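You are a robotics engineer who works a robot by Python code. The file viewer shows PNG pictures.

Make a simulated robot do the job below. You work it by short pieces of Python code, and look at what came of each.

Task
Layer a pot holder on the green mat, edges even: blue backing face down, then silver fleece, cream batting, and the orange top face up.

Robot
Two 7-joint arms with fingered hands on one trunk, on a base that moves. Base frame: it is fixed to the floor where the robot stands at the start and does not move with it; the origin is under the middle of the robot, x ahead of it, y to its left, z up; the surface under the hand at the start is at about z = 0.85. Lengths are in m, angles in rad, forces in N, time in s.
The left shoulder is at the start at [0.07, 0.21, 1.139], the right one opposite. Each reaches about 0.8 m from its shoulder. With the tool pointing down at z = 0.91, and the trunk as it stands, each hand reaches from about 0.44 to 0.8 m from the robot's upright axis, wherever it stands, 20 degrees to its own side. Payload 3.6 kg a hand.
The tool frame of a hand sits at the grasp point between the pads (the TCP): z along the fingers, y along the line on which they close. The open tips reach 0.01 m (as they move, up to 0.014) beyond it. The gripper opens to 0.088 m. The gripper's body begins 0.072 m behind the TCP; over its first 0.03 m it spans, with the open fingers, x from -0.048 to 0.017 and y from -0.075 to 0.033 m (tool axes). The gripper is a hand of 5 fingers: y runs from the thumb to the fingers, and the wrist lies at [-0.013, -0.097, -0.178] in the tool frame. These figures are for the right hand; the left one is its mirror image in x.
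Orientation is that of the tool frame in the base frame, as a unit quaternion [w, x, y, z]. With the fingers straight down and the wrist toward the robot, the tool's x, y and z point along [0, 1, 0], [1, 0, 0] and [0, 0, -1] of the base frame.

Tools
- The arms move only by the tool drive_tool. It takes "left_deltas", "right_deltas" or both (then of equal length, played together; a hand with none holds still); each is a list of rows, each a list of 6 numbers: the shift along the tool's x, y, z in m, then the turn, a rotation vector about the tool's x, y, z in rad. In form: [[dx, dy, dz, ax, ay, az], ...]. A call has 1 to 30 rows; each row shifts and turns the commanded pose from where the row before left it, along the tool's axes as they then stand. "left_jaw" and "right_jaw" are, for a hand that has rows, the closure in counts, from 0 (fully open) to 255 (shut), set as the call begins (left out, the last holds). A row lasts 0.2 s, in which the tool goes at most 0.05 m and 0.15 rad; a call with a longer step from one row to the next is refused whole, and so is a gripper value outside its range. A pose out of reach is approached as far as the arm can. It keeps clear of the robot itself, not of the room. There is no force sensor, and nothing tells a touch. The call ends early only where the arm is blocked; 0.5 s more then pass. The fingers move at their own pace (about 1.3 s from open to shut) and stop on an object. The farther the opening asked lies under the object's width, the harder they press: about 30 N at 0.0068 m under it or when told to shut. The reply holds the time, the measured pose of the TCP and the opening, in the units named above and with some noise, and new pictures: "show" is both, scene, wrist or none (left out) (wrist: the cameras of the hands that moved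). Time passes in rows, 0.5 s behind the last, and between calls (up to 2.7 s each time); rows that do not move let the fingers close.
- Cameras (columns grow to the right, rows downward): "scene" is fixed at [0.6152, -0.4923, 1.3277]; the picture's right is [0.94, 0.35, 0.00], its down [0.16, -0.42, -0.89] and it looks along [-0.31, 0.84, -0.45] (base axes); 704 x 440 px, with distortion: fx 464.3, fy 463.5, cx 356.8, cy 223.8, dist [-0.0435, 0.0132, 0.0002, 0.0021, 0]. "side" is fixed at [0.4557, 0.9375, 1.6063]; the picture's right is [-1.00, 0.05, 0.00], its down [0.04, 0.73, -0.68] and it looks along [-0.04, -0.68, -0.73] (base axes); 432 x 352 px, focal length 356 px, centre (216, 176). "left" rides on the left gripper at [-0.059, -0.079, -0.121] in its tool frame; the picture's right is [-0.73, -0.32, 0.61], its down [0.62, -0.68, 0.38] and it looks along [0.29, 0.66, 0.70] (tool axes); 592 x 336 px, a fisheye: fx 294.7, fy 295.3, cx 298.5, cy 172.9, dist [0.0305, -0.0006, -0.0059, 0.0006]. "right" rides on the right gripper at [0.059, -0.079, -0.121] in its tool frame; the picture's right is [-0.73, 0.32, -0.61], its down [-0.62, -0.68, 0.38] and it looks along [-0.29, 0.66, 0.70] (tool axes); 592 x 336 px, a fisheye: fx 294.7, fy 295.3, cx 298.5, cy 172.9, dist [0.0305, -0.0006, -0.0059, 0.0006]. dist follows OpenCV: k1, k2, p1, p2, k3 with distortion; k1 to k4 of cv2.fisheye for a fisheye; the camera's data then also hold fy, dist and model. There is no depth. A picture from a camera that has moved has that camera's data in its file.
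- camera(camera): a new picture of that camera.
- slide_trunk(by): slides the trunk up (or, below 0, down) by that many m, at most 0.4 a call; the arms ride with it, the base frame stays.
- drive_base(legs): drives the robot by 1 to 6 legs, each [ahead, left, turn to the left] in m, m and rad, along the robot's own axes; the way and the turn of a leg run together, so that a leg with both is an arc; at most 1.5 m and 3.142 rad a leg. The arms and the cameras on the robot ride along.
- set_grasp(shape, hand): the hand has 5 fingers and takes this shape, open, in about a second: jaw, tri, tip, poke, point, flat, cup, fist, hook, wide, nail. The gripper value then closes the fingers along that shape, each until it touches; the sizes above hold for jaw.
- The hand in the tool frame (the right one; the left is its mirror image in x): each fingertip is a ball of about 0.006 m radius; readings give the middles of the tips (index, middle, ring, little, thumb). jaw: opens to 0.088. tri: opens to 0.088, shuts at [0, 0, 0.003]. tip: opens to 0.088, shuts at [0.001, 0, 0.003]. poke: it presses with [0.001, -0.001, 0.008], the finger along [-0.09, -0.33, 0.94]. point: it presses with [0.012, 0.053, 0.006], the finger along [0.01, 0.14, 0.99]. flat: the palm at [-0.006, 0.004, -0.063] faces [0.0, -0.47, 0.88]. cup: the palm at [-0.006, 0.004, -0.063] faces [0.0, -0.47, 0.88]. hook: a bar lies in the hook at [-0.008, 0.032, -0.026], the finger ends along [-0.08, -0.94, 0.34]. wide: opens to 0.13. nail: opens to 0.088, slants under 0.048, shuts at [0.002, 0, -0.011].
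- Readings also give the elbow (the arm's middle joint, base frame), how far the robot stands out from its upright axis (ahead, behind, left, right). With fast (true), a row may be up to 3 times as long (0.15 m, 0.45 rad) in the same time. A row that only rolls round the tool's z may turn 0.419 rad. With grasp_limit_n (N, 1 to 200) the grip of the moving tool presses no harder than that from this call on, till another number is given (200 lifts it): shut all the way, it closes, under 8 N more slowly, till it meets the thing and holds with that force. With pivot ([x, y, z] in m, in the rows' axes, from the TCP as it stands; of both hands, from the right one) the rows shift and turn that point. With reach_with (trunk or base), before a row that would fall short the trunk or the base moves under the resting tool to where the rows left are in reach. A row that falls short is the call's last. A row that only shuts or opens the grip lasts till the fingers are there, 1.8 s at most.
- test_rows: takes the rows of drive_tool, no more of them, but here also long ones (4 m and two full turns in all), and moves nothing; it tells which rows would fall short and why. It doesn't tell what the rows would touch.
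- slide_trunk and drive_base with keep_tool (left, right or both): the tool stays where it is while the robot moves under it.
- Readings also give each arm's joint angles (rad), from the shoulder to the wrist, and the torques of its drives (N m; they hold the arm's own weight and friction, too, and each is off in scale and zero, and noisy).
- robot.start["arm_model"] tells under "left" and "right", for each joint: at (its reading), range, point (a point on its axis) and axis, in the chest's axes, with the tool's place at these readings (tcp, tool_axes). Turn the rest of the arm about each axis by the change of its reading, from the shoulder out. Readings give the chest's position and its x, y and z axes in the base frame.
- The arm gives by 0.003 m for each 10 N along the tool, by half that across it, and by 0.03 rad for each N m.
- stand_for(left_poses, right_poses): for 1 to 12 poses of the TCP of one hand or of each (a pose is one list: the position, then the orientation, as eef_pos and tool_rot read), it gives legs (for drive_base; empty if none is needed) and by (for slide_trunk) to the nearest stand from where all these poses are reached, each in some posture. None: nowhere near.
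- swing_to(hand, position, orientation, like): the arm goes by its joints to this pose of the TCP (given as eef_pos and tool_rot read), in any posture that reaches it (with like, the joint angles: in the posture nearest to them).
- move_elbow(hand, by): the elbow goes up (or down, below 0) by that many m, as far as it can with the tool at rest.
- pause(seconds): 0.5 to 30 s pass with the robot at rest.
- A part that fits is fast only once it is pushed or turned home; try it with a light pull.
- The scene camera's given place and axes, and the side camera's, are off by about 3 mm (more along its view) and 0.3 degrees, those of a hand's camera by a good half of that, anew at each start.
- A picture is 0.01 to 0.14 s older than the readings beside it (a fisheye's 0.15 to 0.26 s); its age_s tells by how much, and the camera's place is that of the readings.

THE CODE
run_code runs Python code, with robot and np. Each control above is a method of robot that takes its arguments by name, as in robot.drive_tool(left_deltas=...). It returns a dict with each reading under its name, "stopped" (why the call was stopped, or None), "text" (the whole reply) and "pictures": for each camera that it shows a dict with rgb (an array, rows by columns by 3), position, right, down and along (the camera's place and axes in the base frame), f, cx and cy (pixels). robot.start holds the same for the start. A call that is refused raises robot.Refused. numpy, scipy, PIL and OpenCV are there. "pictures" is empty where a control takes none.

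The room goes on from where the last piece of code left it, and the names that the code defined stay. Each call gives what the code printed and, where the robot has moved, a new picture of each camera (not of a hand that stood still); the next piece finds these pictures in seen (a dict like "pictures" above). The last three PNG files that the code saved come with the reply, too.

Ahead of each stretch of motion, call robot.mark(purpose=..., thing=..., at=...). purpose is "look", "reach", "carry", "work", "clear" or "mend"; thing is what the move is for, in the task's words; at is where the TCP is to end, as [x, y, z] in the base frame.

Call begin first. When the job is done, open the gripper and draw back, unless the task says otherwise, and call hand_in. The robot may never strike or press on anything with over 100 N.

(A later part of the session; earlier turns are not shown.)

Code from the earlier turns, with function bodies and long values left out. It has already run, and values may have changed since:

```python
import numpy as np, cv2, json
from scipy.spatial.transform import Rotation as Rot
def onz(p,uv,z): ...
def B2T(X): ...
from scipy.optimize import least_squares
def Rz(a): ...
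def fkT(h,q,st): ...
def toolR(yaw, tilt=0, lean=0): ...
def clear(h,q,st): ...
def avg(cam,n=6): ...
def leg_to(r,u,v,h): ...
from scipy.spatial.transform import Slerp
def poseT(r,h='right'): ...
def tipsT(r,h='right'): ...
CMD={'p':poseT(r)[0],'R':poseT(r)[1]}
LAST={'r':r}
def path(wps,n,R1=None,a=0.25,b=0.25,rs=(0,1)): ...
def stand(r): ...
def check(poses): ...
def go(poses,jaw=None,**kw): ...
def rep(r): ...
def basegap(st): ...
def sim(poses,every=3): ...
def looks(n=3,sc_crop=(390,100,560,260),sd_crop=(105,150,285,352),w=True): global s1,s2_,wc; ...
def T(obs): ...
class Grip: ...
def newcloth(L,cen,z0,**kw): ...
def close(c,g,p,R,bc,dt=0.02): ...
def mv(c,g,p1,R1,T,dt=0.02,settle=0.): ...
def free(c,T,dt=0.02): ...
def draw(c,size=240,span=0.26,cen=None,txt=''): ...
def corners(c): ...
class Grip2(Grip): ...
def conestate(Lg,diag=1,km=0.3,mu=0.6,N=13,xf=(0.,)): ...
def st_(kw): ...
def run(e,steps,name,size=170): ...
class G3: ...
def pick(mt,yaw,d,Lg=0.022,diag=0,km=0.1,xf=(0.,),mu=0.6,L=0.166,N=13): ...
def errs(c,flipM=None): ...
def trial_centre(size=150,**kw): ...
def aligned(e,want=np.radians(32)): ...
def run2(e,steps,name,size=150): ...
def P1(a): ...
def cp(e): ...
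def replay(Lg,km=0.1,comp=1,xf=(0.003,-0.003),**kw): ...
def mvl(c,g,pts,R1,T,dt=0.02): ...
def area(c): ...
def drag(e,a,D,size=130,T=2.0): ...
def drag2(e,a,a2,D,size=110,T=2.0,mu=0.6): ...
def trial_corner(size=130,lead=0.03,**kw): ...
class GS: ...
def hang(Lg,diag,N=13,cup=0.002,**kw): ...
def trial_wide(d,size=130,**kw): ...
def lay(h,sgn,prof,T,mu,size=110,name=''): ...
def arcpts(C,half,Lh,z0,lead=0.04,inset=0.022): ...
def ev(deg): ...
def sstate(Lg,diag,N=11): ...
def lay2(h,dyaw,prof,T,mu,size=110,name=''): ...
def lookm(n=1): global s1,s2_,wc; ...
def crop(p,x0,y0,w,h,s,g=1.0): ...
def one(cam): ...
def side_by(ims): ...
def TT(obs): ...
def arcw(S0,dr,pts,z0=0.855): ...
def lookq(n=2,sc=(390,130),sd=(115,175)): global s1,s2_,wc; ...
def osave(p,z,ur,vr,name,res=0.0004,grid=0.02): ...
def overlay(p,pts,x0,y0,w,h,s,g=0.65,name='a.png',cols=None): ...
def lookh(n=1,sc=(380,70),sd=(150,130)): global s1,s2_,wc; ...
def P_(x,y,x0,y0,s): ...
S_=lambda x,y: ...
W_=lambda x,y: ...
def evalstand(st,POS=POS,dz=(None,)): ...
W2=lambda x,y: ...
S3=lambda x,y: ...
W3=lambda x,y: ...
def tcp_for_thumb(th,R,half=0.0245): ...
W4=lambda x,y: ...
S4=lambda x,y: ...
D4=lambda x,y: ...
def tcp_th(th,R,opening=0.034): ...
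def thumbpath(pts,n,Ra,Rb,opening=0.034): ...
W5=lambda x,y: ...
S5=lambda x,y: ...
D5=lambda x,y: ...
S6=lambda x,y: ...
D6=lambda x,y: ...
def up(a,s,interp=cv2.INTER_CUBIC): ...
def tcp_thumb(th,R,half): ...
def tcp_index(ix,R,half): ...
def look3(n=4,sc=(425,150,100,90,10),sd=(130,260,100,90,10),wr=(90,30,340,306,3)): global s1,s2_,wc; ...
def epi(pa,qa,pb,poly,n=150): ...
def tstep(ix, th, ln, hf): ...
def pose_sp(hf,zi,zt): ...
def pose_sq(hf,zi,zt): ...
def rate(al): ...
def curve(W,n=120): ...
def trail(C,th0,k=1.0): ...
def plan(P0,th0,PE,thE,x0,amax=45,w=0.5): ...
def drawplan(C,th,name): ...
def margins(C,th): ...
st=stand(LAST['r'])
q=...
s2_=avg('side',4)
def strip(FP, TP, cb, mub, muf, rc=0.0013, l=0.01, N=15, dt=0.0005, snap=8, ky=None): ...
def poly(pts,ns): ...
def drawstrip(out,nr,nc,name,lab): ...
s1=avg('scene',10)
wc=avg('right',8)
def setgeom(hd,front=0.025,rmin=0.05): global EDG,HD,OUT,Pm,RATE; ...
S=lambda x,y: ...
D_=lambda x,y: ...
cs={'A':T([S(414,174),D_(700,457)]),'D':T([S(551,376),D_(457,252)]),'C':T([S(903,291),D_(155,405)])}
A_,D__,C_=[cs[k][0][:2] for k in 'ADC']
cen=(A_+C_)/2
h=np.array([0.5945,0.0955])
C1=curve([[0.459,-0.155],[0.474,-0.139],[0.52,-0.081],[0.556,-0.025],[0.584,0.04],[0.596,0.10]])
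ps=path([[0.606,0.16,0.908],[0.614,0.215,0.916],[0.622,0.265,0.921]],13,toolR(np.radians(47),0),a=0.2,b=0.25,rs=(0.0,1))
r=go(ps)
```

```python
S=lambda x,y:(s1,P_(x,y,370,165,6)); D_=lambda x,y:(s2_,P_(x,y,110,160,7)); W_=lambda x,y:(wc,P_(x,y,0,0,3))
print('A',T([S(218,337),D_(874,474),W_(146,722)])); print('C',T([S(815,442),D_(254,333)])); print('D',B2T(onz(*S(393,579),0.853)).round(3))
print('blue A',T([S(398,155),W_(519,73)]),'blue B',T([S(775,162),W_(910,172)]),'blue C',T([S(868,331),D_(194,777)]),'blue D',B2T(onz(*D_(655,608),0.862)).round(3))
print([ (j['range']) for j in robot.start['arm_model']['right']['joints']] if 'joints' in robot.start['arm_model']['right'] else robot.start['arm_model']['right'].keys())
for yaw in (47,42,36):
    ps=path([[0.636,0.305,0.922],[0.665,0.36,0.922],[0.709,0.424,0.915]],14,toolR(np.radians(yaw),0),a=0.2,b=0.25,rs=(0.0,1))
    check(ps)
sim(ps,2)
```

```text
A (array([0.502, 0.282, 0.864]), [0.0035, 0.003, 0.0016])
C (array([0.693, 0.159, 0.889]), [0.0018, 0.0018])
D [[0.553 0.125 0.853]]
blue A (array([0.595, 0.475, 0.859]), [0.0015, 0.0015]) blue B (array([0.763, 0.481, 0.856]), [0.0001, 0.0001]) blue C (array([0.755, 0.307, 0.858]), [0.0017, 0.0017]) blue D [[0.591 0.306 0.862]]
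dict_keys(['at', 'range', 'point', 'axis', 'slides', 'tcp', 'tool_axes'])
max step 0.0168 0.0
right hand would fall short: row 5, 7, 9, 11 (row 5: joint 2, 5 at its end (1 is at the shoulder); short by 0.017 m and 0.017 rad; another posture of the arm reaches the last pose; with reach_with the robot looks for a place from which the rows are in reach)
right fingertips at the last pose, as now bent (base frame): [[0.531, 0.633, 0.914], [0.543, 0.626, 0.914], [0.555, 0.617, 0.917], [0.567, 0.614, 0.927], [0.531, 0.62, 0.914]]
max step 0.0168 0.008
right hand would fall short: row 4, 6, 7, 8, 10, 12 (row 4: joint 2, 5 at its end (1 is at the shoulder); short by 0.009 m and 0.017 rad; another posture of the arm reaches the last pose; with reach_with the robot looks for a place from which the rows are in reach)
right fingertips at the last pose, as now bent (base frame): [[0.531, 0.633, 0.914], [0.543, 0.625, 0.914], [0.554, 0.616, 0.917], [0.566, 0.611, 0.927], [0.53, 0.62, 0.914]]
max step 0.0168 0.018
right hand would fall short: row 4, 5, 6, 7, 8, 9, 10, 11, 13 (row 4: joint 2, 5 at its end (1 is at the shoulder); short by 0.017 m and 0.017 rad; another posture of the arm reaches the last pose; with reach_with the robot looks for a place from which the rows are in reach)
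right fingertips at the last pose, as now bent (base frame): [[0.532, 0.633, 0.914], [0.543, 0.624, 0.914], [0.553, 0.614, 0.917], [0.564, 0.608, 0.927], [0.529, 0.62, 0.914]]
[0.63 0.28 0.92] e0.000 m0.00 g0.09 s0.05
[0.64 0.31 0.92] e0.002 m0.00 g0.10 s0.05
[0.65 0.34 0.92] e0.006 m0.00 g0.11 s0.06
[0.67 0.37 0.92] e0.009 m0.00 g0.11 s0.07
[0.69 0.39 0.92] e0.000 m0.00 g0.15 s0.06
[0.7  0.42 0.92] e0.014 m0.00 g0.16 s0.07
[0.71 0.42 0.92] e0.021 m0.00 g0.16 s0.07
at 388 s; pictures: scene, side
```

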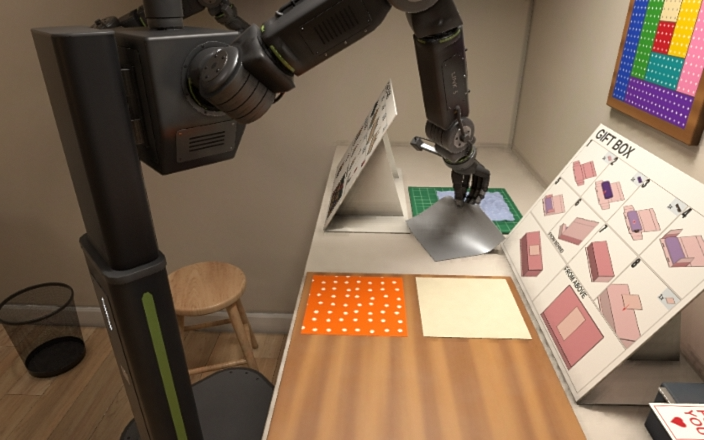

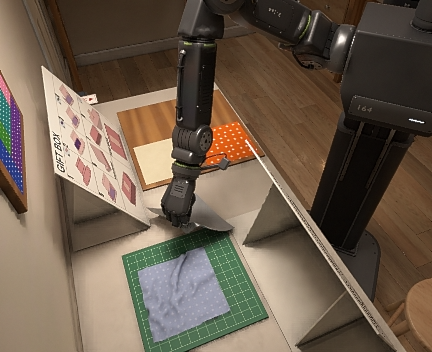

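```python
AM=robot.start['arm_model']['right']; print(AM['range'])
def nulltrace(q,p,R,st,sign,n=40,ds=0.06):
    out=[]; q=np.array(q,float); prev=None
    def fe(q):
        pp,RR,pts=fkT('right',q,st); return np.r_[pp-p,0.3*Rot.from_matrix(RR@R.T).as_rotvec()],pts
    for i in range(n):
        e0,pts=fe(q); J=np.stack([(fe(q+1e-5*np.eye(7)[k])[0]-e0)/1e-5 for k in range(7)],1)
        nv=np.linalg.svd(J)[2][-1]
        if prev is None:
            if (fe(q+0.01*nv)[1][3][2]-pts[3][2])*sign<0: nv=-nv
        elif nv@prev<0: nv=-nv
        prev=nv; q=q+ds*nv-np.linalg.pinv(J)@e0; out.append((q.copy(),fe(q)[1][3].copy()))
    return out
r=LAST['r']; st=stand(r); q=np.array(r['right_joint angles']); pp_,RR_,_=fkT('right',q,st)
NT=nulltrace(q,pp_,RR_,st,-1,60,0.07)
for i,(qq,el) in enumerate(NT):
    if i%3==2: print(i,qq.round(2),el.round(3),clear('right',qq,st))
```

```text
[[-1.15192, 2.96706], [-0.40143, 2.56563], [-2.56563, 2.56563], [0.03491, 2.51327], [-2.86234, 2.86234], [-1.41372, 1.41372], [-3.00197, 3.00197]]
Traceback (most recent call last):
  File "code228", line 14, in <module>
    r=LAST['r']; st=stand(r); q=np.array(r['right_joint angles']); pp_,RR_,_=fkT('right',q,st)
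                                                                             ~~~^^^^^^^^^^^^^^
  File "code4", line 19, in fkT
    p,R,pts=fk(h,q);Rb=Rz(st[2]);o=np.array([st[0],st[1],st[3]])
            ~~^^^^^
  File "code4", line 10, in fk
    m=AM[h];R=np.eye(3);t=np.zeros(3);pts=[]
      ~~^^^
KeyError: 'right'
at 388 s; pictures: none, as the robot has not moved
```

```python
AM=robot.start['arm_model']
r=LAST['r']; st=stand(r); q=np.array(r['right_joint angles']); pp_,RR_,_=fkT('right',q,st); print(pp_,poseT(r,'right')[0])
NT=nulltrace(q,pp_,RR_,st,-1,66,0.07)
for i,(qq,el) in enumerate(NT):
    if i%3==2: print(i,qq.round(2),el.round(3),clear('right',qq,st))
```

```text
[0.6157 0.2635 0.9257] [0.6209 0.264  0.9241]
2 [-0.72  2.48 -0.17  1.96  2.83  0.22 -0.41] [0.467 0.069 1.357] {'gift': np.float64(0.09), 'st2': np.float64(0.045)}
5 [-0.72  2.45 -0.15  1.96  2.96  0.21 -0.57] [0.469 0.061 1.353] {'gift': np.float64(0.09), 'st2': np.float64(0.045)}
8 [-0.71  2.42 -0.13  1.96  3.09  0.21 -0.72] [0.47  0.053 1.35 ] {'gift': np.float64(0.09), 'st2': np.float64(0.045)}
11 [-0.71  2.39 -0.11  1.96  3.23  0.21 -0.88] [0.472 0.045 1.346] {'gift': np.float64(0.09), 'st2': np.float64(0.045)}
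14 [-0.7   2.35 -0.09  1.96  3.36  0.21 -1.04] [0.473 0.037 1.342] {'gift': np.float64(0.09), 'st2': np.float64(0.045)}
17 [-0.7   2.32 -0.07  1.96  3.49  0.22 -1.2 ] [0.474 0.028 1.337] {'gift': np.float64(0.09), 'st2': np.float64(0.045)}
20 [-0.69  2.28 -0.04  1.96  3.62  0.24 -1.35] [0.475 0.019 1.331] {'gift': np.float64(0.09), 'st2': np.float64(0.045)}
23 [-0.69  2.24 -0.01  1.96  3.75  0.26 -1.51] [0.476 0.009 1.324] {'gift': np.float64(0.09), 'st2': np.float64(0.045)}
26 [-0.69  2.19  0.03  1.96  3.87  0.3  -1.67] [ 0.477 -0.003  1.314] {'gift': np.float64(0.09), 'st2': np.float64(0.045)}
29 [-0.7   2.12  0.08  1.96  3.97  0.34 -1.83] [ 0.477 -0.016  1.302] {'gift': np.float64(0.089), 'st2': np.float64(0.045)}
32 [-0.72  2.04  0.15  1.96  4.05  0.41 -1.97] [ 0.478 -0.032  1.285] {'gift': np.float64(0.089), 'st2': np.float64(0.045)}
35 [-0.76  1.96  0.25  1.96  4.11  0.48 -2.1 ] [ 0.477 -0.047  1.265] {'gift': np.float64(0.089), 'st2': np.float64(0.045)}
38 [-0.84  1.88  0.38  1.96  4.14  0.55 -2.19] [ 0.475 -0.059  1.245] {'gift': np.float64(0.089), 'st2': np.float64(0.045)}
41 [-0.94  1.82  0.53  1.96  4.15  0.61 -2.26] [ 0.473 -0.068  1.229] {'gift': np.float64(0.089), 'st2': np.float64(0.045)}
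44 [-1.06  1.78  0.69  1.96  4.16  0.65 -2.3 ] [ 0.471 -0.073  1.216] {'gift': np.float64(0.089), 'st2': np.float64(0.045)}
47 [-1.19  1.75  0.84  1.96  4.16  0.69 -2.34] [ 0.47  -0.076  1.206] {'gift': np.float64(0.089), 'st2': np.float64(0.045)}
50 [-1.33  1.74  1.    1.96  4.16  0.71 -2.36] [ 0.468 -0.079  1.198] {'gift': np.float64(0.089), 'st2': np.float64(0.045)}
53 [-1.47  1.72  1.15  1.96  4.16  0.74 -2.38] [ 0.467 -0.081  1.192] {'gift': np.float64(0.089), 'st2': np.float64(0.045)}
56 [-1.61  1.72  1.3   1.96  4.16  0.76 -2.4 ] [ 0.466 -0.082  1.186] {'gift': np.float64(0.089), 'st2': np.float64(0.045)}
59 [-1.75  1.71  1.46  1.96  4.16  0.77 -2.42] [ 0.465 -0.084  1.18 ] {'gift': np.float64(0.089), 'st2': np.float64(0.045)}
62 [-1.89  1.71  1.61  1.96  4.15  0.79 -2.43] [ 0.464 -0.085  1.175] {'gift': np.float64(0.089), 'st2': np.float64(0.045)}
65 [-2.03  1.71  1.77  1.96  4.15  0.81 -2.45] [ 0.463 -0.086  1.169] {'gift': np.float64(0.089), 'st2': np.float64(0.045)}
at 388 s; pictures: none, as the robot has not moved
```

```python
def track(q,poses,st,sub=6,lam=0.02):
    q=np.array(q,float); out=[]; p0_,R0_,_=fkT('right',q,st); dp=p0_-CMD['p']; dR=R0_@CMD['R'].T; pp,RR=CMD['p'],CMD['R']
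    for (p,R) in poses:
        sl=Slerp([0,1],Rot.from_matrix([RR,R]))
        for s in np.linspace(0,1,sub+1)[1:]:
            pt=pp+(p-pp)*s+dp; Rt=dR@sl(s).as_matrix()
            def fe(q):
                a,b,_=fkT('right',q,st); return np.r_[a-pt,0.3*Rot.from_matrix(b@Rt.T).as_rotvec()]
            e0=fe(q); J=np.stack([(fe(q+1e-5*np.eye(7)[k])-e0)/1e-5 for k in range(7)],1)
            q=q-J.T@np.linalg.solve(J@J.T+lam**2*np.eye(6),e0)
        pp,RR=p,R; out.append(q.copy())
    return out
for tl,ln in [(0.3,0),(0.3,-0.1),(0.35,-0.15),(0.25,-0.2),(0.4,0)]:
    ps=path([CMD['p']+[0,0,0.001]],5,toolR(np.radians(47),tl,ln))
    Q=track(q,ps,st); print(tl,ln,Q[-1].round(2),clear('right',Q[-1],st))
    a,b,_=fkT('right',Q[-1],st); NT=nulltrace(Q[-1],a,b,st,-1,45,0.07)
    for i in (8,17,26,35,44): print('    ',NT[i][0].round(2),NT[i][1].round(3))
```

```text
0.3 0 [-0.74  2.35 -0.21  2.08  2.58  0.63 -0.34] {'gift': np.float64(0.091), 'st2': np.float64(0.045)}
     [-0.67  2.08 -0.09  2.08  2.83  0.51 -0.81] [ 0.475 -0.031  1.294]
     [-0.66  1.86  0.04  2.08  3.14  0.47 -1.3 ] [ 0.466 -0.074  1.249]
     [-0.82  1.68  0.32  2.08  3.4   0.5  -1.71] [ 0.454 -0.101  1.205]
     [-1.23  1.63  0.77  2.08  3.48  0.52 -1.84] [ 0.449 -0.108  1.189]
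     [-1.67  1.61  1.22  2.08  3.5   0.53 -1.89] [ 0.447 -0.11   1.182]
0.3 -0.1 [-0.79  2.49 -0.23  2.12  2.7   0.76 -0.36] {'gift': np.float64(0.093), 'st2': np.float64(0.039)}
     [-0.72  2.19 -0.08  2.12  2.9   0.65 -0.83] [ 0.479 -0.003  1.309]
     [-0.72  1.92  0.08  2.12  3.15  0.61 -1.32] [ 0.472 -0.06   1.257]
     [-0.93  1.71  0.42  2.12  3.34  0.64 -1.69] [ 0.46  -0.092  1.208]
     [-1.34  1.65  0.87  2.12  3.4   0.65 -1.82] [ 0.454 -0.101  1.189]
     [-1.77  1.64  1.32  2.12  3.43  0.66 -1.87] [ 0.451 -0.104  1.179]
0.35 -0.15 [-0.82  2.53 -0.22  2.14  2.74  0.88 -0.39] {'gift': np.float64(0.094), 'st2': np.float64(0.037)}
     [-0.75  2.19 -0.07  2.14  2.89  0.76 -0.85] [0.482 0.    1.304]
     [-0.78  1.88  0.14  2.14  3.08  0.71 -1.32] [ 0.472 -0.064  1.246]
     [-1.06  1.7   0.52  2.14  3.21  0.71 -1.63] [ 0.459 -0.093  1.201]
     [-1.47  1.65  0.98  2.14  3.26  0.72 -1.73] [ 0.454 -0.1    1.184]
     [-1.91  1.64  1.43  2.14  3.28  0.72 -1.79] [ 0.451 -0.104  1.175]
0.25 -0.2 [-0.82  2.66 -0.24  2.14  2.84  0.79 -0.36] {'gift': np.float64(0.095), 'st2': np.float64(0.025)}
     [-0.76  2.35 -0.09  2.14  3.03  0.72 -0.84] [0.479 0.041 1.332]
     [-0.76  2.05  0.09  2.14  3.23  0.71 -1.32] [ 0.48  -0.029  1.281]
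     [-0.94  1.8   0.42  2.14  3.39  0.76 -1.71] [ 0.471 -0.073  1.223]
     [-1.33  1.71  0.87  2.14  3.45  0.79 -1.87] [ 0.463 -0.087  1.193]
     [-1.75  1.68  1.33  2.14  3.47  0.81 -1.95] [ 0.459 -0.093  1.178]
0.4 0 [-0.76  2.28 -0.2   2.09  2.52  0.75 -0.37] {'gift': np.float64(0.091), 'st2': np.float64(0.048)}
     [-0.68  1.97 -0.07  2.09  2.71  0.58 -0.82] [ 0.472 -0.054  1.269]
     [-0.69  1.73  0.1   2.09  2.98  0.51 -1.3 ] [ 0.456 -0.097  1.216]
     [-1.02  1.62  0.49  2.09  3.14  0.5  -1.54] [ 0.446 -0.111  1.189]
     [-1.46  1.6   0.95  2.09  3.17  0.5  -1.6 ] [ 0.443 -0.114  1.183]
     [-1.9   1.59  1.39  2.09  3.18  0.5  -1.62] [ 0.442 -0.115  1.18 ]
at 388 s; pictures: none, as the robot has not moved
```

```python
for tgt,yw,tl,ln in [(CMD['p']+[0,0,0.001],47,-0.25,0),(CMD['p']+[0,0,0.001],47,-0.3,0.08),([0.636,0.305,0.922],50,-0.2,0.1),([0.636,0.305,0.922],55,-0.2,0.12),([0.65,0.33,0.922],55,-0.15,0.15)]:
    ps=path([tgt],5,toolR(np.radians(yw),tl,ln))
    Q=track(q,ps,st); print(tgt,yw,tl,ln,Q[-1].round(2),clear('right',Q[-1],st), np.array(Q)[:,[1,4,5]].round(2).tolist())
    a,b,_=fkT('right',Q[-1],st); NT=nulltrace(Q[-1],a,b,st,-1,63,0.07)
    for i in (8,17,26,35,44,53,62): print('    ',NT[i][0].round(2),NT[i][1].round(3),clear('right',NT[i][0],st))
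```

```text
[0.622 0.265 0.922] 47 -0.25 0 [-0.78  2.6  -0.14  1.8   2.75 -0.13 -0.2 ] {'gift': np.float64(0.089), 'st2': np.float64(0.056)} [[2.53, 2.7, 0.2], [2.55, 2.72, 0.1], [2.58, 2.73, 0.0], [2.6, 2.74, -0.09], [2.6, 2.75, -0.13]]
     [-0.77  2.53 -0.08  1.8   2.28 -0.18  0.21] [0.468 0.09  1.356] {'gift': np.float64(0.089), 'st2': np.float64(0.056)}
     [-0.77  2.36  0.06  1.8   1.83 -0.33  0.54] [0.478 0.049 1.334] {'gift': np.float64(0.089), 'st2': np.float64(0.056)}
     [-0.87  2.08  0.39  1.8   1.54 -0.64  0.61] [ 0.488 -0.009  1.277] {'gift': np.float64(0.089), 'st2': np.float64(0.056)}
     [-1.17  1.91  0.85  1.8   1.4  -0.86  0.58] [ 0.488 -0.037  1.225] {'gift': np.float64(0.089), 'st2': np.float64(0.056)}
     [-1.55  1.84  1.32  1.8   1.32 -0.99  0.54] [ 0.485 -0.047  1.191] {'gift': np.float64(0.089), 'st2': np.float64(0.056)}
     [-1.95  1.84  1.79  1.8   1.25 -1.09  0.51] [ 0.481 -0.051  1.161] {'gift': np.float64(0.089), 'st2': np.float64(0.056)}
     [-2.33  1.9   2.26  1.8   1.18 -1.22  0.46] [ 0.474 -0.051  1.126] {'gift': np.float64(0.089), 'st2': np.float64(0.056)}
[0.622 0.265 0.922] 47 -0.3 0.08 [-0.79  2.52 -0.08  1.73  2.74 -0.26 -0.21] {'gift': np.float64(0.087), 'st2': np.float64(0.064)} [[2.52, 2.7, 0.18], [2.52, 2.71, 0.05], [2.52, 2.72, -0.08], [2.52, 2.74, -0.21], [2.52, 2.74, -0.26]]
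     [-0.79  2.39  0.04  1.73  2.28 -0.34  0.17] [0.479 0.058 1.334] {'gift': np.float64(0.087), 'st2': np.float64(0.064)}
     [-0.84  2.17  0.27  1.73  1.86 -0.55  0.42] [0.488 0.011 1.296] {'gift': np.float64(0.087), 'st2': np.float64(0.064)}
     [-1.06  1.96  0.68  1.73  1.61 -0.79  0.48] [ 0.49  -0.026  1.242] {'gift': np.float64(0.087), 'st2': np.float64(0.064)}
     [-1.42  1.87  1.15  1.73  1.49 -0.95  0.48] [ 0.488 -0.041  1.202] {'gift': np.float64(0.087), 'st2': np.float64(0.064)}
     [-1.81  1.85  1.63  1.73  1.4  -1.07  0.46] [ 0.484 -0.047  1.171] {'gift': np.float64(0.087), 'st2': np.float64(0.064)}
     [-2.19  1.89  2.1   1.73  1.31 -1.19  0.43] [ 0.479 -0.048  1.139] {'gift': np.float64(0.087), 'st2': np.float64(0.064)}
     [-2.53  2.    2.57  1.73  1.19 -1.35  0.38] [ 0.468 -0.041  1.093] {'gift': np.float64(0.087), 'st2': np.float64(0.064)}
[0.636, 0.305, 0.922] 50 -0.2 0.1 [-0.86  2.49  0.04  1.66  2.72 -0.22 -0.23] {'gift': np.float64(0.103), 'st2': np.float64(0.072)} [[2.52, 2.7, 0.19], [2.51, 2.7, 0.07], [2.5, 2.7, -0.05], [2.5, 2.71, -0.17], [2.49, 2.72, -0.22]]
     [-0.88  2.38  0.16  1.66  2.25 -0.3   0.15] [0.487 0.066 1.318] {'gift': np.float64(0.103), 'st2': np.float64(0.072)}
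     [-0.96  2.19  0.42  1.66  1.83 -0.49  0.4 ] [0.496 0.025 1.281] {'gift': np.float64(0.103), 'st2': np.float64(0.072)}
     [-1.22  2.01  0.84  1.66  1.59 -0.71  0.46] [ 0.498 -0.007  1.23 ] {'gift': np.float64(0.103), 'st2': np.float64(0.072)}
     [-1.57  1.94  1.32  1.66  1.46 -0.87  0.45] [ 0.496 -0.021  1.19 ] {'gift': np.float64(0.103), 'st2': np.float64(0.072)}
     [-1.94  1.94  1.79  1.66  1.35 -1.01  0.42] [ 0.491 -0.026  1.153] {'gift': np.float64(0.103), 'st2': np.float64(0.072)}
     [-2.29  2.    2.27  1.66  1.24 -1.16  0.37] [ 0.482 -0.024  1.112] {'gift': np.float64(0.103), 'st2': np.float64(0.072)}
     [-2.56  2.18  2.72  1.66  1.06 -1.38  0.27] [ 0.464 -0.007  1.055] {'gift': np.float64(0.102), 'st2': np.float64(0.072)}
[0.636, 0.305, 0.922] 55 -0.2 0.12 [-0.88  2.42  0.11  1.63  2.67 -0.29 -0.3 ] {'gift': np.float64(0.103), 'st2': np.float64(0.074)} [[2.51, 2.69, 0.18], [2.48, 2.67, 0.04], [2.45, 2.66, -0.1], [2.43, 2.66, -0.24], [2.42, 2.67, -0.29]]
     [-0.92  2.28  0.28  1.63  2.21 -0.39  0.05] [0.493 0.045 1.298] {'gift': np.float64(0.103), 'st2': np.float64(0.075)}
     [-1.07  2.09  0.61  1.63  1.83 -0.59  0.24] [0.498 0.008 1.255] {'gift': np.float64(0.103), 'st2': np.float64(0.075)}
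     [-1.38  1.97  1.06  1.63  1.63 -0.78  0.29] [ 0.498 -0.014  1.21 ] {'gift': np.float64(0.103), 'st2': np.float64(0.075)}
     [-1.74  1.93  1.54  1.63  1.5  -0.92  0.29] [ 0.494 -0.023  1.172] {'gift': np.float64(0.103), 'st2': np.float64(0.075)}
     [-2.11  1.96  2.02  1.63  1.38 -1.06  0.27] [ 0.488 -0.025  1.135] {'gift': np.float64(0.103), 'st2': np.float64(0.075)}
     [-2.43  2.07  2.49  1.63  1.23 -1.24  0.21] [ 0.476 -0.018  1.088] {'gift': np.float64(0.103), 'st2': np.float64(0.075)}
     [-2.62  2.31  2.9   1.63  1.01 -1.49  0.09] [0.453 0.013 1.027] {'gift': np.float64(0.103), 'st2': np.float64(0.075)}
[0.65, 0.33, 0.922] 55 -0.15 0.15 [-0.96  2.4   0.21  1.54  2.67 -0.31 -0.31] {'gift': np.float64(0.107), 'st2': np.float64(0.087)} [[2.5, 2.69, 0.18], [2.47, 2.67, 0.04], [2.43, 2.66, -0.11], [2.4, 2.66, -0.25], [2.4, 2.67, -0.31]]
     [-1.03  2.26  0.42  1.54  2.21 -0.41  0.02] [0.5   0.05  1.279] {'gift': np.float64(0.107), 'st2': np.float64(0.087)}
     [-1.21  2.1   0.78  1.54  1.85 -0.59  0.2 ] [0.504 0.018 1.237] {'gift': np.float64(0.107), 'st2': np.float64(0.087)}
     [-1.52  2.01  1.24  1.54  1.64 -0.76  0.25] [0.502 0.001 1.194] {'gift': np.float64(0.107), 'st2': np.float64(0.087)}
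     [-1.87  2.    1.71  1.54  1.49 -0.92  0.25] [ 0.497 -0.007  1.155] {'gift': np.float64(0.107), 'st2': np.float64(0.087)}
     [-2.21  2.06  2.19  1.54  1.34 -1.08  0.22] [ 0.488 -0.005  1.112] {'gift': np.float64(0.107), 'st2': np.float64(0.087)}
     [-2.47  2.22  2.65  1.54  1.14 -1.3   0.14] [0.471 0.012 1.058] {'gift': np.float64(0.107), 'st2': np.float64(0.085)}
     [-2.59  2.49  3.04  1.54  0.87 -1.54 -0.02] [0.444 0.057 1.003] {'gift': np.float64(0.107), 'st2': np.float64(0.075)}
at 388 s; pictures: none, as the robot has not moved
```

```python
RG=np.array(AM['right']['range'])
def bestB(p,R,st,q0):
    def f(q):
        a,b,_=fkT('right',q,st); mg=np.minimum(q-RG[:,0],RG[:,1]-q)
        return np.r_[300*(a-p),100*Rot.from_matrix(b@R.T).as_rotvec(),np.exp(-4*mg)]
    s=least_squares(f,q0); q=s.x; return q,np.linalg.norm(s.fun[:3])/300,np.minimum(q-RG[:,0],RG[:,1]-q).min()
q0=np.array([-0.96,2.25,0.42,1.54,2.1,-0.45,0.1])
print(st)
for dz in (0,-0.06,-0.12,-0.18):
    st2=np.array(st,float); st2[3]+=dz; print('dz',dz)
    for p_,yw in [((0.65,0.33,0.92),50),((0.709,0.424,0.91),45),((0.715,0.43,0.866),45),((0.74,0.455,0.866),45),((0.73,0.33,0.866),45),((0.63,0.44,0.866),90),((0.63,0.34,0.866),90)]:
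        qq,e_,mg=bestB(np.array(p_),toolR(np.radians(yw)),st2,q0); print('  ',p_,yw,qq.round(2),'e%.3f m%.2f'%(e_,mg),{k:float(v) for k,v in clear('right',qq,st2).items()})
```

```text
(np.float64(0.008126013655635951), np.float64(0.18432516893270007), np.float64(0.7776234298770605), 1.1961)
dz 0
   (0.65, 0.33, 0.92) 50 [-0.91  2.6  -0.01  1.7   2.63  0.1  -0.11] e0.000 m-0.03 {'gift': 0.113, 'st2': 0.053}
   (0.709, 0.424, 0.91) 45 [-1.26  2.6   0.45  1.18  1.93 -0.28  0.55] e0.001 m-0.10 {'gift': 0.159, 'st2': 0.063}
   (0.715, 0.43, 0.866) 45 [-1.38  2.69  0.37  1.05  2.23 -0.19  0.33] e0.001 m-0.22 {'gift': 0.145, 'st2': 0.033}
   (0.74, 0.455, 0.866) 45 [-1.49  2.77  0.38  0.77  2.68 -0.3  -0.07] e0.005 m-0.34 {'gift': 0.153, 'st2': 0.006}
   (0.73, 0.33, 0.866) 45 [-1.25  2.47  0.27  1.25  2.43 -0.09 -0.02] e0.001 m-0.10 {'gift': 0.058, 'st2': 0.086}
   (0.63, 0.44, 0.866) 90 [-1.41  2.53  0.64  1.17  2.9  -0.43 -1.15] e0.002 m-0.26 {'gift': 0.146, 'st2': 0.044}
   (0.63, 0.34, 0.866) 90 [-1.29  2.25  0.56  1.43  2.81 -0.39 -1.24] e0.001 m-0.13 {'gift': 0.091, 'st2': 0.091}
dz -0.06
   (0.65, 0.33, 0.92) 50 [-0.83  2.2   0.39  1.75  1.44 -0.44  0.75] e0.000 m0.32 {'gift': 0.113, 'st2': 0.058}
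   (0.709, 0.424, 0.91) 45 [-1.15  2.52  0.55  1.24  1.87 -0.43  0.53] e0.000 m0.01 {'gift': 0.159, 'st2': 0.054}
   (0.715, 0.43, 0.866) 45 [-1.25  2.6   0.48  1.15  2.   -0.33  0.46] e0.001 m-0.10 {'gift': 0.145, 'st2': 0.03}
   (0.74, 0.455, 0.866) 45 [-1.36  2.7   0.49  0.87  2.39 -0.4   0.11] e0.001 m-0.21 {'gift': 0.15, 'st2': 0.001}
   (0.73, 0.33, 0.866) 45 [-1.09  2.4   0.31  1.34  2.09 -0.22  0.26] e0.000 m0.06 {'gift': 0.058, 'st2': 0.089}
   (0.63, 0.44, 0.866) 90 [-1.26  2.49  0.63  1.26  2.75 -0.49 -0.98] e0.001 m-0.11 {'gift': 0.144, 'st2': 0.042}
   (0.63, 0.34, 0.866) 90 [-1.1   2.21  0.51  1.51  2.64 -0.47 -1.03] e0.000 m0.05 {'gift': 0.091, 'st2': 0.091}
dz -0.12
   (0.65, 0.33, 0.92) 50 [-0.72  2.14  0.49  1.75  1.59 -0.62  0.58] e0.000 m0.42 {'gift': 0.113, 'st2': 0.058}
   (0.709, 0.424, 0.91) 45 [-1.06  2.47  0.65  1.26  1.87 -0.59  0.47] e0.000 m0.09 {'gift': 0.157, 'st2': 0.046}
   (0.715, 0.43, 0.866) 45 [-1.15  2.53  0.58  1.19  1.93 -0.48  0.46] e0.000 m0.01 {'gift': 0.142, 'st2': 0.029}
   (0.74, 0.455, 0.866) 45 [-1.26  2.64  0.6   0.93  2.2  -0.53  0.2 ] e0.001 m-0.10 {'gift': 0.146, 'st2': 0.002}
   (0.73, 0.33, 0.866) 45 [-0.96  2.32  0.4   1.39  1.97 -0.4   0.3 ] e0.000 m0.19 {'gift': 0.058, 'st2': 0.096}
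   (0.63, 0.44, 0.866) 90 [-1.14  2.45  0.66  1.3   2.62 -0.58 -0.83] e0.000 m0.01 {'gift': 0.142, 'st2': 0.041}
   (0.63, 0.34, 0.866) 90 [-0.94  2.17  0.52  1.55  2.5  -0.59 -0.87] e0.000 m0.21 {'gift': 0.09, 'st2': 0.091}
dz -0.18
   (0.65, 0.33, 0.92) 50 [-0.64  2.12  0.58  1.72  1.7  -0.78  0.48] e0.000 m0.44 {'gift': 0.113, 'st2': 0.058}
   (0.709, 0.424, 0.91) 45 [-1.    2.45  0.76  1.22  1.88 -0.75  0.41] e0.000 m0.12 {'gift': 0.153, 'st2': 0.041}
   (0.715, 0.43, 0.866) 45 [-1.07  2.49  0.69  1.2   1.91 -0.64  0.41] e0.000 m0.08 {'gift': 0.138, 'st2': 0.034}
   (0.74, 0.455, 0.866) 45 [-1.18  2.6   0.72  0.93  2.1  -0.68  0.22] e0.000 m-0.03 {'gift': 0.14, 'st2': 0.011}
   (0.73, 0.33, 0.866) 45 [-0.87  2.26  0.5   1.39  1.93 -0.59  0.28] e0.000 m0.28 {'gift': 0.058, 'st2': 0.102}
   (0.63, 0.44, 0.866) 90 [-1.05  2.42  0.73  1.3   2.52 -0.71 -0.71] e0.000 m0.10 {'gift': 0.139, 'st2': 0.045}
   (0.63, 0.34, 0.866) 90 [-0.83  2.15  0.58  1.55  2.41 -0.73 -0.74] e0.000 m0.32 {'gift': 0.09, 'st2': 0.091}
at 388 s; pictures: none, as the robot has not moved
```

```python
tg=[((0.709,0.424,0.91),45),((0.715,0.43,0.866),45),((0.735,0.45,0.866),45),((0.63,0.44,0.866),90)]
for hd_ in (0.778,1.0,1.2):
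  for dv in (0,0.08):
    for cz in (1.196,1.12,1.04):
        st2=np.array([0.008,0.184+dv,hd_,cz]); o=[]
        for p_,yw in tg:
            qq,e_,mg=bestB(np.array(p_),toolR(np.radians(yw)),st2,q0); o.append('m%.2f s%.3f'%(mg,clear('right',qq,st2)['st2']))
        print(st2,o)
```

```text
[0.008 0.184 0.778 1.196] ['m-0.11 s0.063', 'm-0.22 s0.033', 'm-0.31 s0.012', 'm-0.26 s0.044']
[0.008 0.184 0.778 1.12 ] ['m0.03 s0.051', 'm-0.07 s0.029', 'm-0.15 s0.007', 'm-0.07 s0.042']
[0.008 0.184 0.778 1.04 ] ['m0.11 s0.042', 'm0.06 s0.031', 'm-0.03 s0.012', 'm0.07 s0.043']
[0.008 0.264 0.778 1.196] ['m-0.02 s0.076', 'm-0.09 s0.051', 'm-0.17 s0.041', 'm-0.16 s0.050']
[0.008 0.264 0.778 1.12 ] ['m0.20 s0.053', 'm0.09 s0.034', 'm0.01 s0.022', 'm0.06 s0.042']
[0.008 0.264 0.778 1.04 ] ['m0.31 s0.038', 'm0.23 s0.027', 'm0.15 s0.011', 'm0.23 s0.039']
[0.008 0.184 1.    1.196] ['m0.12 s0.082', 'm-0.04 s0.059', 'm-0.13 s0.049', 'm-0.10 s0.062']
[0.008 0.184 1.    1.12 ] ['m0.31 s0.066', 'm0.18 s0.047', 'm0.08 s0.034', 'm0.16 s0.057']
[0.008 0.184 1.    1.04 ] ['m0.44 s0.056', 'm0.35 s0.046', 'm0.24 s0.028', 'm0.36 s0.058']
[0.008 0.264 1.    1.196] ['m0.34 s0.080', 'm0.13 s0.072', 'm0.03 s0.067', 'm0.09 s0.058']
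[0.008 0.264 1.    1.12 ] ['m0.62 s0.058', 'm0.42 s0.046', 'm0.29 s0.033', 'm0.47 s0.051']
[0.008 0.264 1.    1.04 ] ['m0.64 s0.048', 'm0.65 s0.047', 'm0.50 s0.030', 'm0.64 s0.058']
[0.008 0.184 1.2   1.196] ['m0.52 s0.081', 'm0.21 s0.068', 'm0.08 s0.066', 'm0.24 s0.066']
[0.008 0.184 1.2   1.12 ] ['m0.75 s0.069', 'm0.64 s0.071', 'm0.41 s0.041', 'm0.76 s0.070']
[0.008 0.184 1.2   1.04 ] ['m0.27 s0.071', 'm0.71 s0.061', 'm0.67 s0.048', 'm0.38 s0.074']
[0.008 0.264 1.2   1.196] ['m0.81 s0.064', 'm0.45 s0.079', 'm0.61 s0.038', 'm0.71 s0.050']
[0.008 0.264 1.2   1.12 ] ['m0.70 s0.051', 'm0.78 s0.042', 'm0.83 s0.023', 'm0.35 s0.047']
[0.008 0.264 1.2   1.04 ] ['m0.60 s0.041', 'm0.24 s0.022', 'm0.30 s0.010', 'm0.19 s0.028']
at 388 s; pictures: none, as the robot has not moved
```

```python
def trackst(q,sts):
    for s_ in sts:
        def fe(q):
            a,b,_=fkT('right',q,s_); return np.r_[a-pp_,0.3*Rot.from_matrix(b@RR_.T).as_rotvec()]
        for k in range(2):
            e0=fe(q); J=np.stack([(fe(q+1e-5*np.eye(7)[k])-e0)/1e-5 for k in range(7)],1)
            q=q-J.T@np.linalg.solve(J@J.T+0.02**2*np.eye(6),e0)
    return q
for hd_ in (1.1,1.2,1.3):
    st2=np.array([st[0],st[1],hd_,st[3]]); print(hd_,basegap(st2))
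    q1_=trackst(q,[np.array([st[0],st[1],h_,st[3]]) for h_ in np.linspace(st[2],hd_,20)]); print(' after turn',q1_.round(2),fkT('right',q1_,st2)[2][3].round(3),clear('right',q1_,st2))
    ps=path([[0.636,0.305,0.922],[0.665,0.36,0.922],[0.70,0.412,0.91],[0.712,0.427,0.868],[0.735,0.45,0.866]],14,toolR(np.radians(45),0),a=0.2,b=0.25)
    for qq,(p_,_) in list(zip(track(q1_,ps,st2),ps))[1::2]: print('   ',p_.round(3),qq.round(2),fkT('right',qq,st2)[2][3].round(2),float(clear('right',qq,st2)['st2']))
```

```text
1.1 (array([0.082, 0.079, 0.011]), np.float64(0.29))
 after turn [-0.24  2.27 -0.83  2.11  2.53  0.28 -0.26] [0.476 0.09  1.368] {'gift': np.float64(0.09), 'st2': np.float64(0.045)}
    [0.627 0.281 0.922] [-0.3   2.29 -0.76  2.08  2.57  0.28 -0.26] [0.48 0.1  1.37] 0.045
    [0.643 0.321 0.922] [-0.46  2.32 -0.58  1.98  2.66  0.24 -0.23] [0.49 0.14 1.36] 0.044
    [0.666 0.361 0.922] [-0.6   2.35 -0.43  1.85  2.72  0.18 -0.2 ] [0.49 0.17 1.35] 0.059
    [0.69  0.399 0.916] [-0.76  2.37 -0.29  1.67  2.76  0.09 -0.17] [0.5  0.2  1.33] 0.075
    [0.706 0.42  0.884] [-0.95  2.35 -0.15  1.51  2.76  0.07 -0.15] [0.51 0.22 1.3 ] 0.074
    [0.726 0.441 0.866] [-1.1   2.35 -0.02  1.34  2.76  0.01 -0.15] [0.52 0.23 1.27] 0.068
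    [0.735 0.45  0.866] [-1.15  2.35  0.03  1.27  2.76 -0.04 -0.15] [0.52 0.23 1.26] 0.065
1.2 (array([0.092, 0.066, 0.018]), np.float64(0.281))
 after turn [-0.03  2.25 -1.1   2.12  2.42  0.28 -0.22] [0.474 0.094 1.369] {'gift': np.float64(0.09), 'st2': np.float64(0.045)}
    [0.627 0.281 0.922] [-0.1   2.26 -1.02  2.1   2.48  0.28 -0.22] [0.48 0.11 1.37] 0.045
    [0.643 0.321 0.922] [-0.27  2.27 -0.82  2.01  2.59  0.25 -0.22] [0.49 0.14 1.36] 0.044
    [0.666 0.361 0.922] [-0.43  2.27 -0.64  1.89  2.66  0.19 -0.19] [0.49 0.17 1.35] 0.059
    [0.69  0.399 0.916] [-0.6   2.27 -0.47  1.72  2.71  0.11 -0.17] [0.5  0.2  1.34] 0.076
    [0.706 0.42  0.884] [-0.81  2.24 -0.3   1.57  2.72  0.1  -0.16] [0.51 0.22 1.3 ] 0.077
    [0.726 0.441 0.866] [-0.98  2.22 -0.15  1.41  2.72  0.04 -0.15] [0.52 0.24 1.27] 0.073
    [0.735 0.45  0.866] [-1.03  2.21 -0.09  1.34  2.72 -0.   -0.15] [0.52 0.24 1.26] 0.071
1.3 (array([0.099, 0.05 , 0.033]), np.float64(0.27))
 after turn [ 0.19  2.26 -1.37  2.12  2.29  0.27 -0.15] [0.468 0.098 1.368] {'gift': np.float64(0.09), 'st2': np.float64(0.045)}
    [0.627 0.281 0.922] [ 0.12  2.26 -1.28  2.11  2.35  0.27 -0.16] [0.47 0.11 1.37] 0.045
    [0.643 0.321 0.922] [-0.06  2.24 -1.08  2.03  2.48  0.25 -0.17] [0.48 0.15 1.36] 0.044
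    [0.666 0.361 0.922] [-0.22  2.22 -0.88  1.91  2.58  0.19 -0.17] [0.49 0.18 1.36] 0.059
    [0.69  0.399 0.916] [-0.4   2.19 -0.69  1.76  2.63  0.12 -0.15] [0.5  0.2  1.34] 0.076
    [0.706 0.42  0.884] [-0.62  2.13 -0.51  1.61  2.66  0.11 -0.15] [0.52 0.23 1.3 ] 0.078
    [0.726 0.441 0.866] [-0.8   2.09 -0.33  1.46  2.66  0.06 -0.15] [0.52 0.24 1.28] 0.077
    [0.735 0.45  0.866] [-0.86  2.09 -0.26  1.39  2.66  0.01 -0.14] [0.53 0.24 1.27] 0.075
at 388 s; pictures: none, as the robot has not moved
```

```python
for h_ in np.arange(0.78,1.45,0.08):
    f_=(h_-0.778)/(1.35-0.778)
    print(round(h_,2),basegap([st[0],st[1],h_]),basegap([st[0]+0.015*f_,st[1]-0.025*f_,h_]))
s1=avg('scene',4); crop(s1,0,230,330,210,4,0.5).save('a.png')
pts=[(0.05,0.53,0),(-0.23,0.43,0),(-0.09,0.50,0)]+[tuple(np.r_[np.array(st[:2])+Rz(st[2])[:2,:2]@np.array(c),0.2]) for c in [(0.215,0.215),(0.215,-0.215),(-0.215,0.215),(-0.215,-0.215),(0,0.23)]]
overlay(s1,pts,0,230,330,210,4,0.5,'a.png')
```

```text
0.78 (array([0.035, 0.097, 0.048]), np.float64(0.303)) (array([0.035, 0.097, 0.049]), np.float64(0.303))
0.86 (array([0.045, 0.096, 0.035]), np.float64(0.302)) (array([0.047, 0.1  , 0.039]), np.float64(0.304))
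0.94 (array([0.059, 0.092, 0.022]), np.float64(0.3)) (array([0.062, 0.1  , 0.03 ]), np.float64(0.304))
1.02 (array([0.071, 0.086, 0.013]), np.float64(0.296)) (array([0.077, 0.097, 0.026]), np.float64(0.302))
1.1 (array([0.082, 0.079, 0.011]), np.float64(0.29)) (array([0.091, 0.093, 0.027]), np.float64(0.299))
1.18 (array([0.091, 0.069, 0.016]), np.float64(0.283)) (array([0.103, 0.085, 0.034]), np.float64(0.294))
1.26 (array([0.097, 0.057, 0.026]), np.float64(0.275)) (array([0.113, 0.075, 0.045]), np.float64(0.287))
1.34 (array([0.101, 0.043, 0.04 ]), np.float64(0.265)) (array([0.122, 0.065, 0.061]), np.float64(0.279))
1.42 (array([0.103, 0.031, 0.052]), np.float64(0.253)) (array([0.128, 0.06 , 0.078]), np.float64(0.27))
at 388 s; pictures: a.png
```

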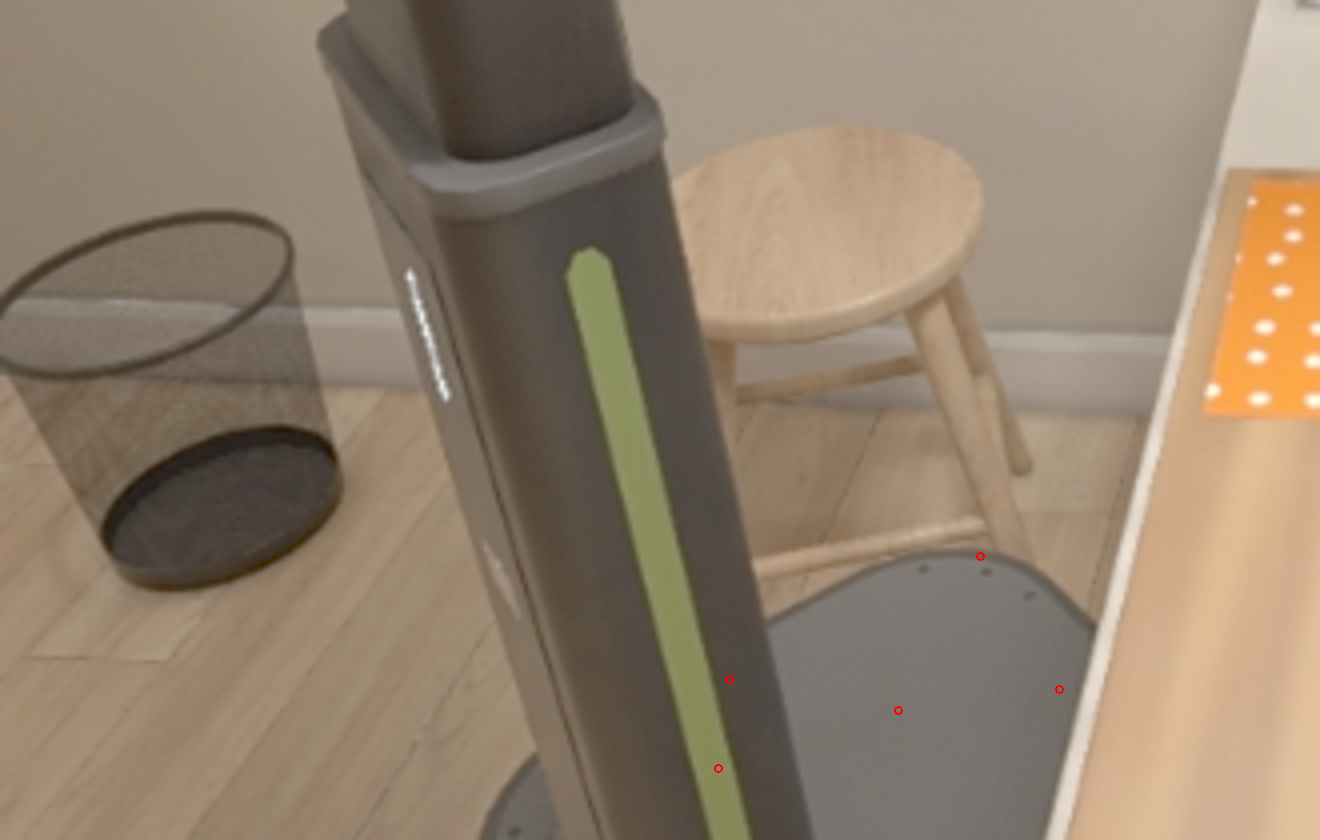

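```python
leg=leg_to(LAST['r'],0.020,0.154,1.32); print(leg)
r=robot.drive_base(legs=[leg],keep_tool='right'); LAST['r']=r; rep(r); print(stand(r)); print(r['text'][-600:])
look3(3,sc=(370,165,170,125,6),sd=(110,160,150,150,7),wr=(0,0,400,336,3))
```

```text
[-0.020618214134199106, -0.025727100868192902, 0.5423765701229395]
t 393.3 stopped None pT [0.6208 0.2647 0.924 ] err [-0.0012 -0.0003  0.003 ] rot err [ 0.003  0.003 -0.003] open 0.0
   q [ 0.021  2.283 -1.241  2.155  2.4    0.34  -0.15 ] tq [3.22, 11.26, 1.52, -1.52, 0.05, 0.32, 0.12] elbow [0.486 0.113 1.375] chest z 1.1952 {'gift': 0.084, 'st2': 0.051}
(np.float64(0.021934438055815676), np.float64(0.1546304317628829), np.float64(1.3166234298770605), 1.1952)
pe: jaw
right_fingertips: [[0.0048, 0.0028, 0.0032], [-0.0087, 0.0026, 0.0028], [-0.0229, -0.0005, 0.0008], [-0.0363, 0.001, -0.0106], [-0.0002, -0.0092, 0.0037]]
right_joint angles: [0.021, 2.283, -1.241, 2.155, 2.4, 0.34, -0.15]
right_joint torques: [3.22, 11.26, 1.52, -1.52, 0.05, 0.32, 0.12]
right_elbow: [0.4243, 0.2625, 1.3749]
trunk travel left (down, up): [-0.732, 0.208]
robot x, y, heading: [-0.0288, 0.1535, 1.643]
stands out: [0.494, 0.267, 0.582, 0.607]
chest position: [-0.026, 0.1539, 1.1952]
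chest axes: [[-0.0727, 0.9974, -0.0011], [-0.9974, -0.0727, 0.0005], [0.0004, 0.0011, 1.0]]
at 393 s; pictures: scene, left, side, a.png, b.png, c.png
```

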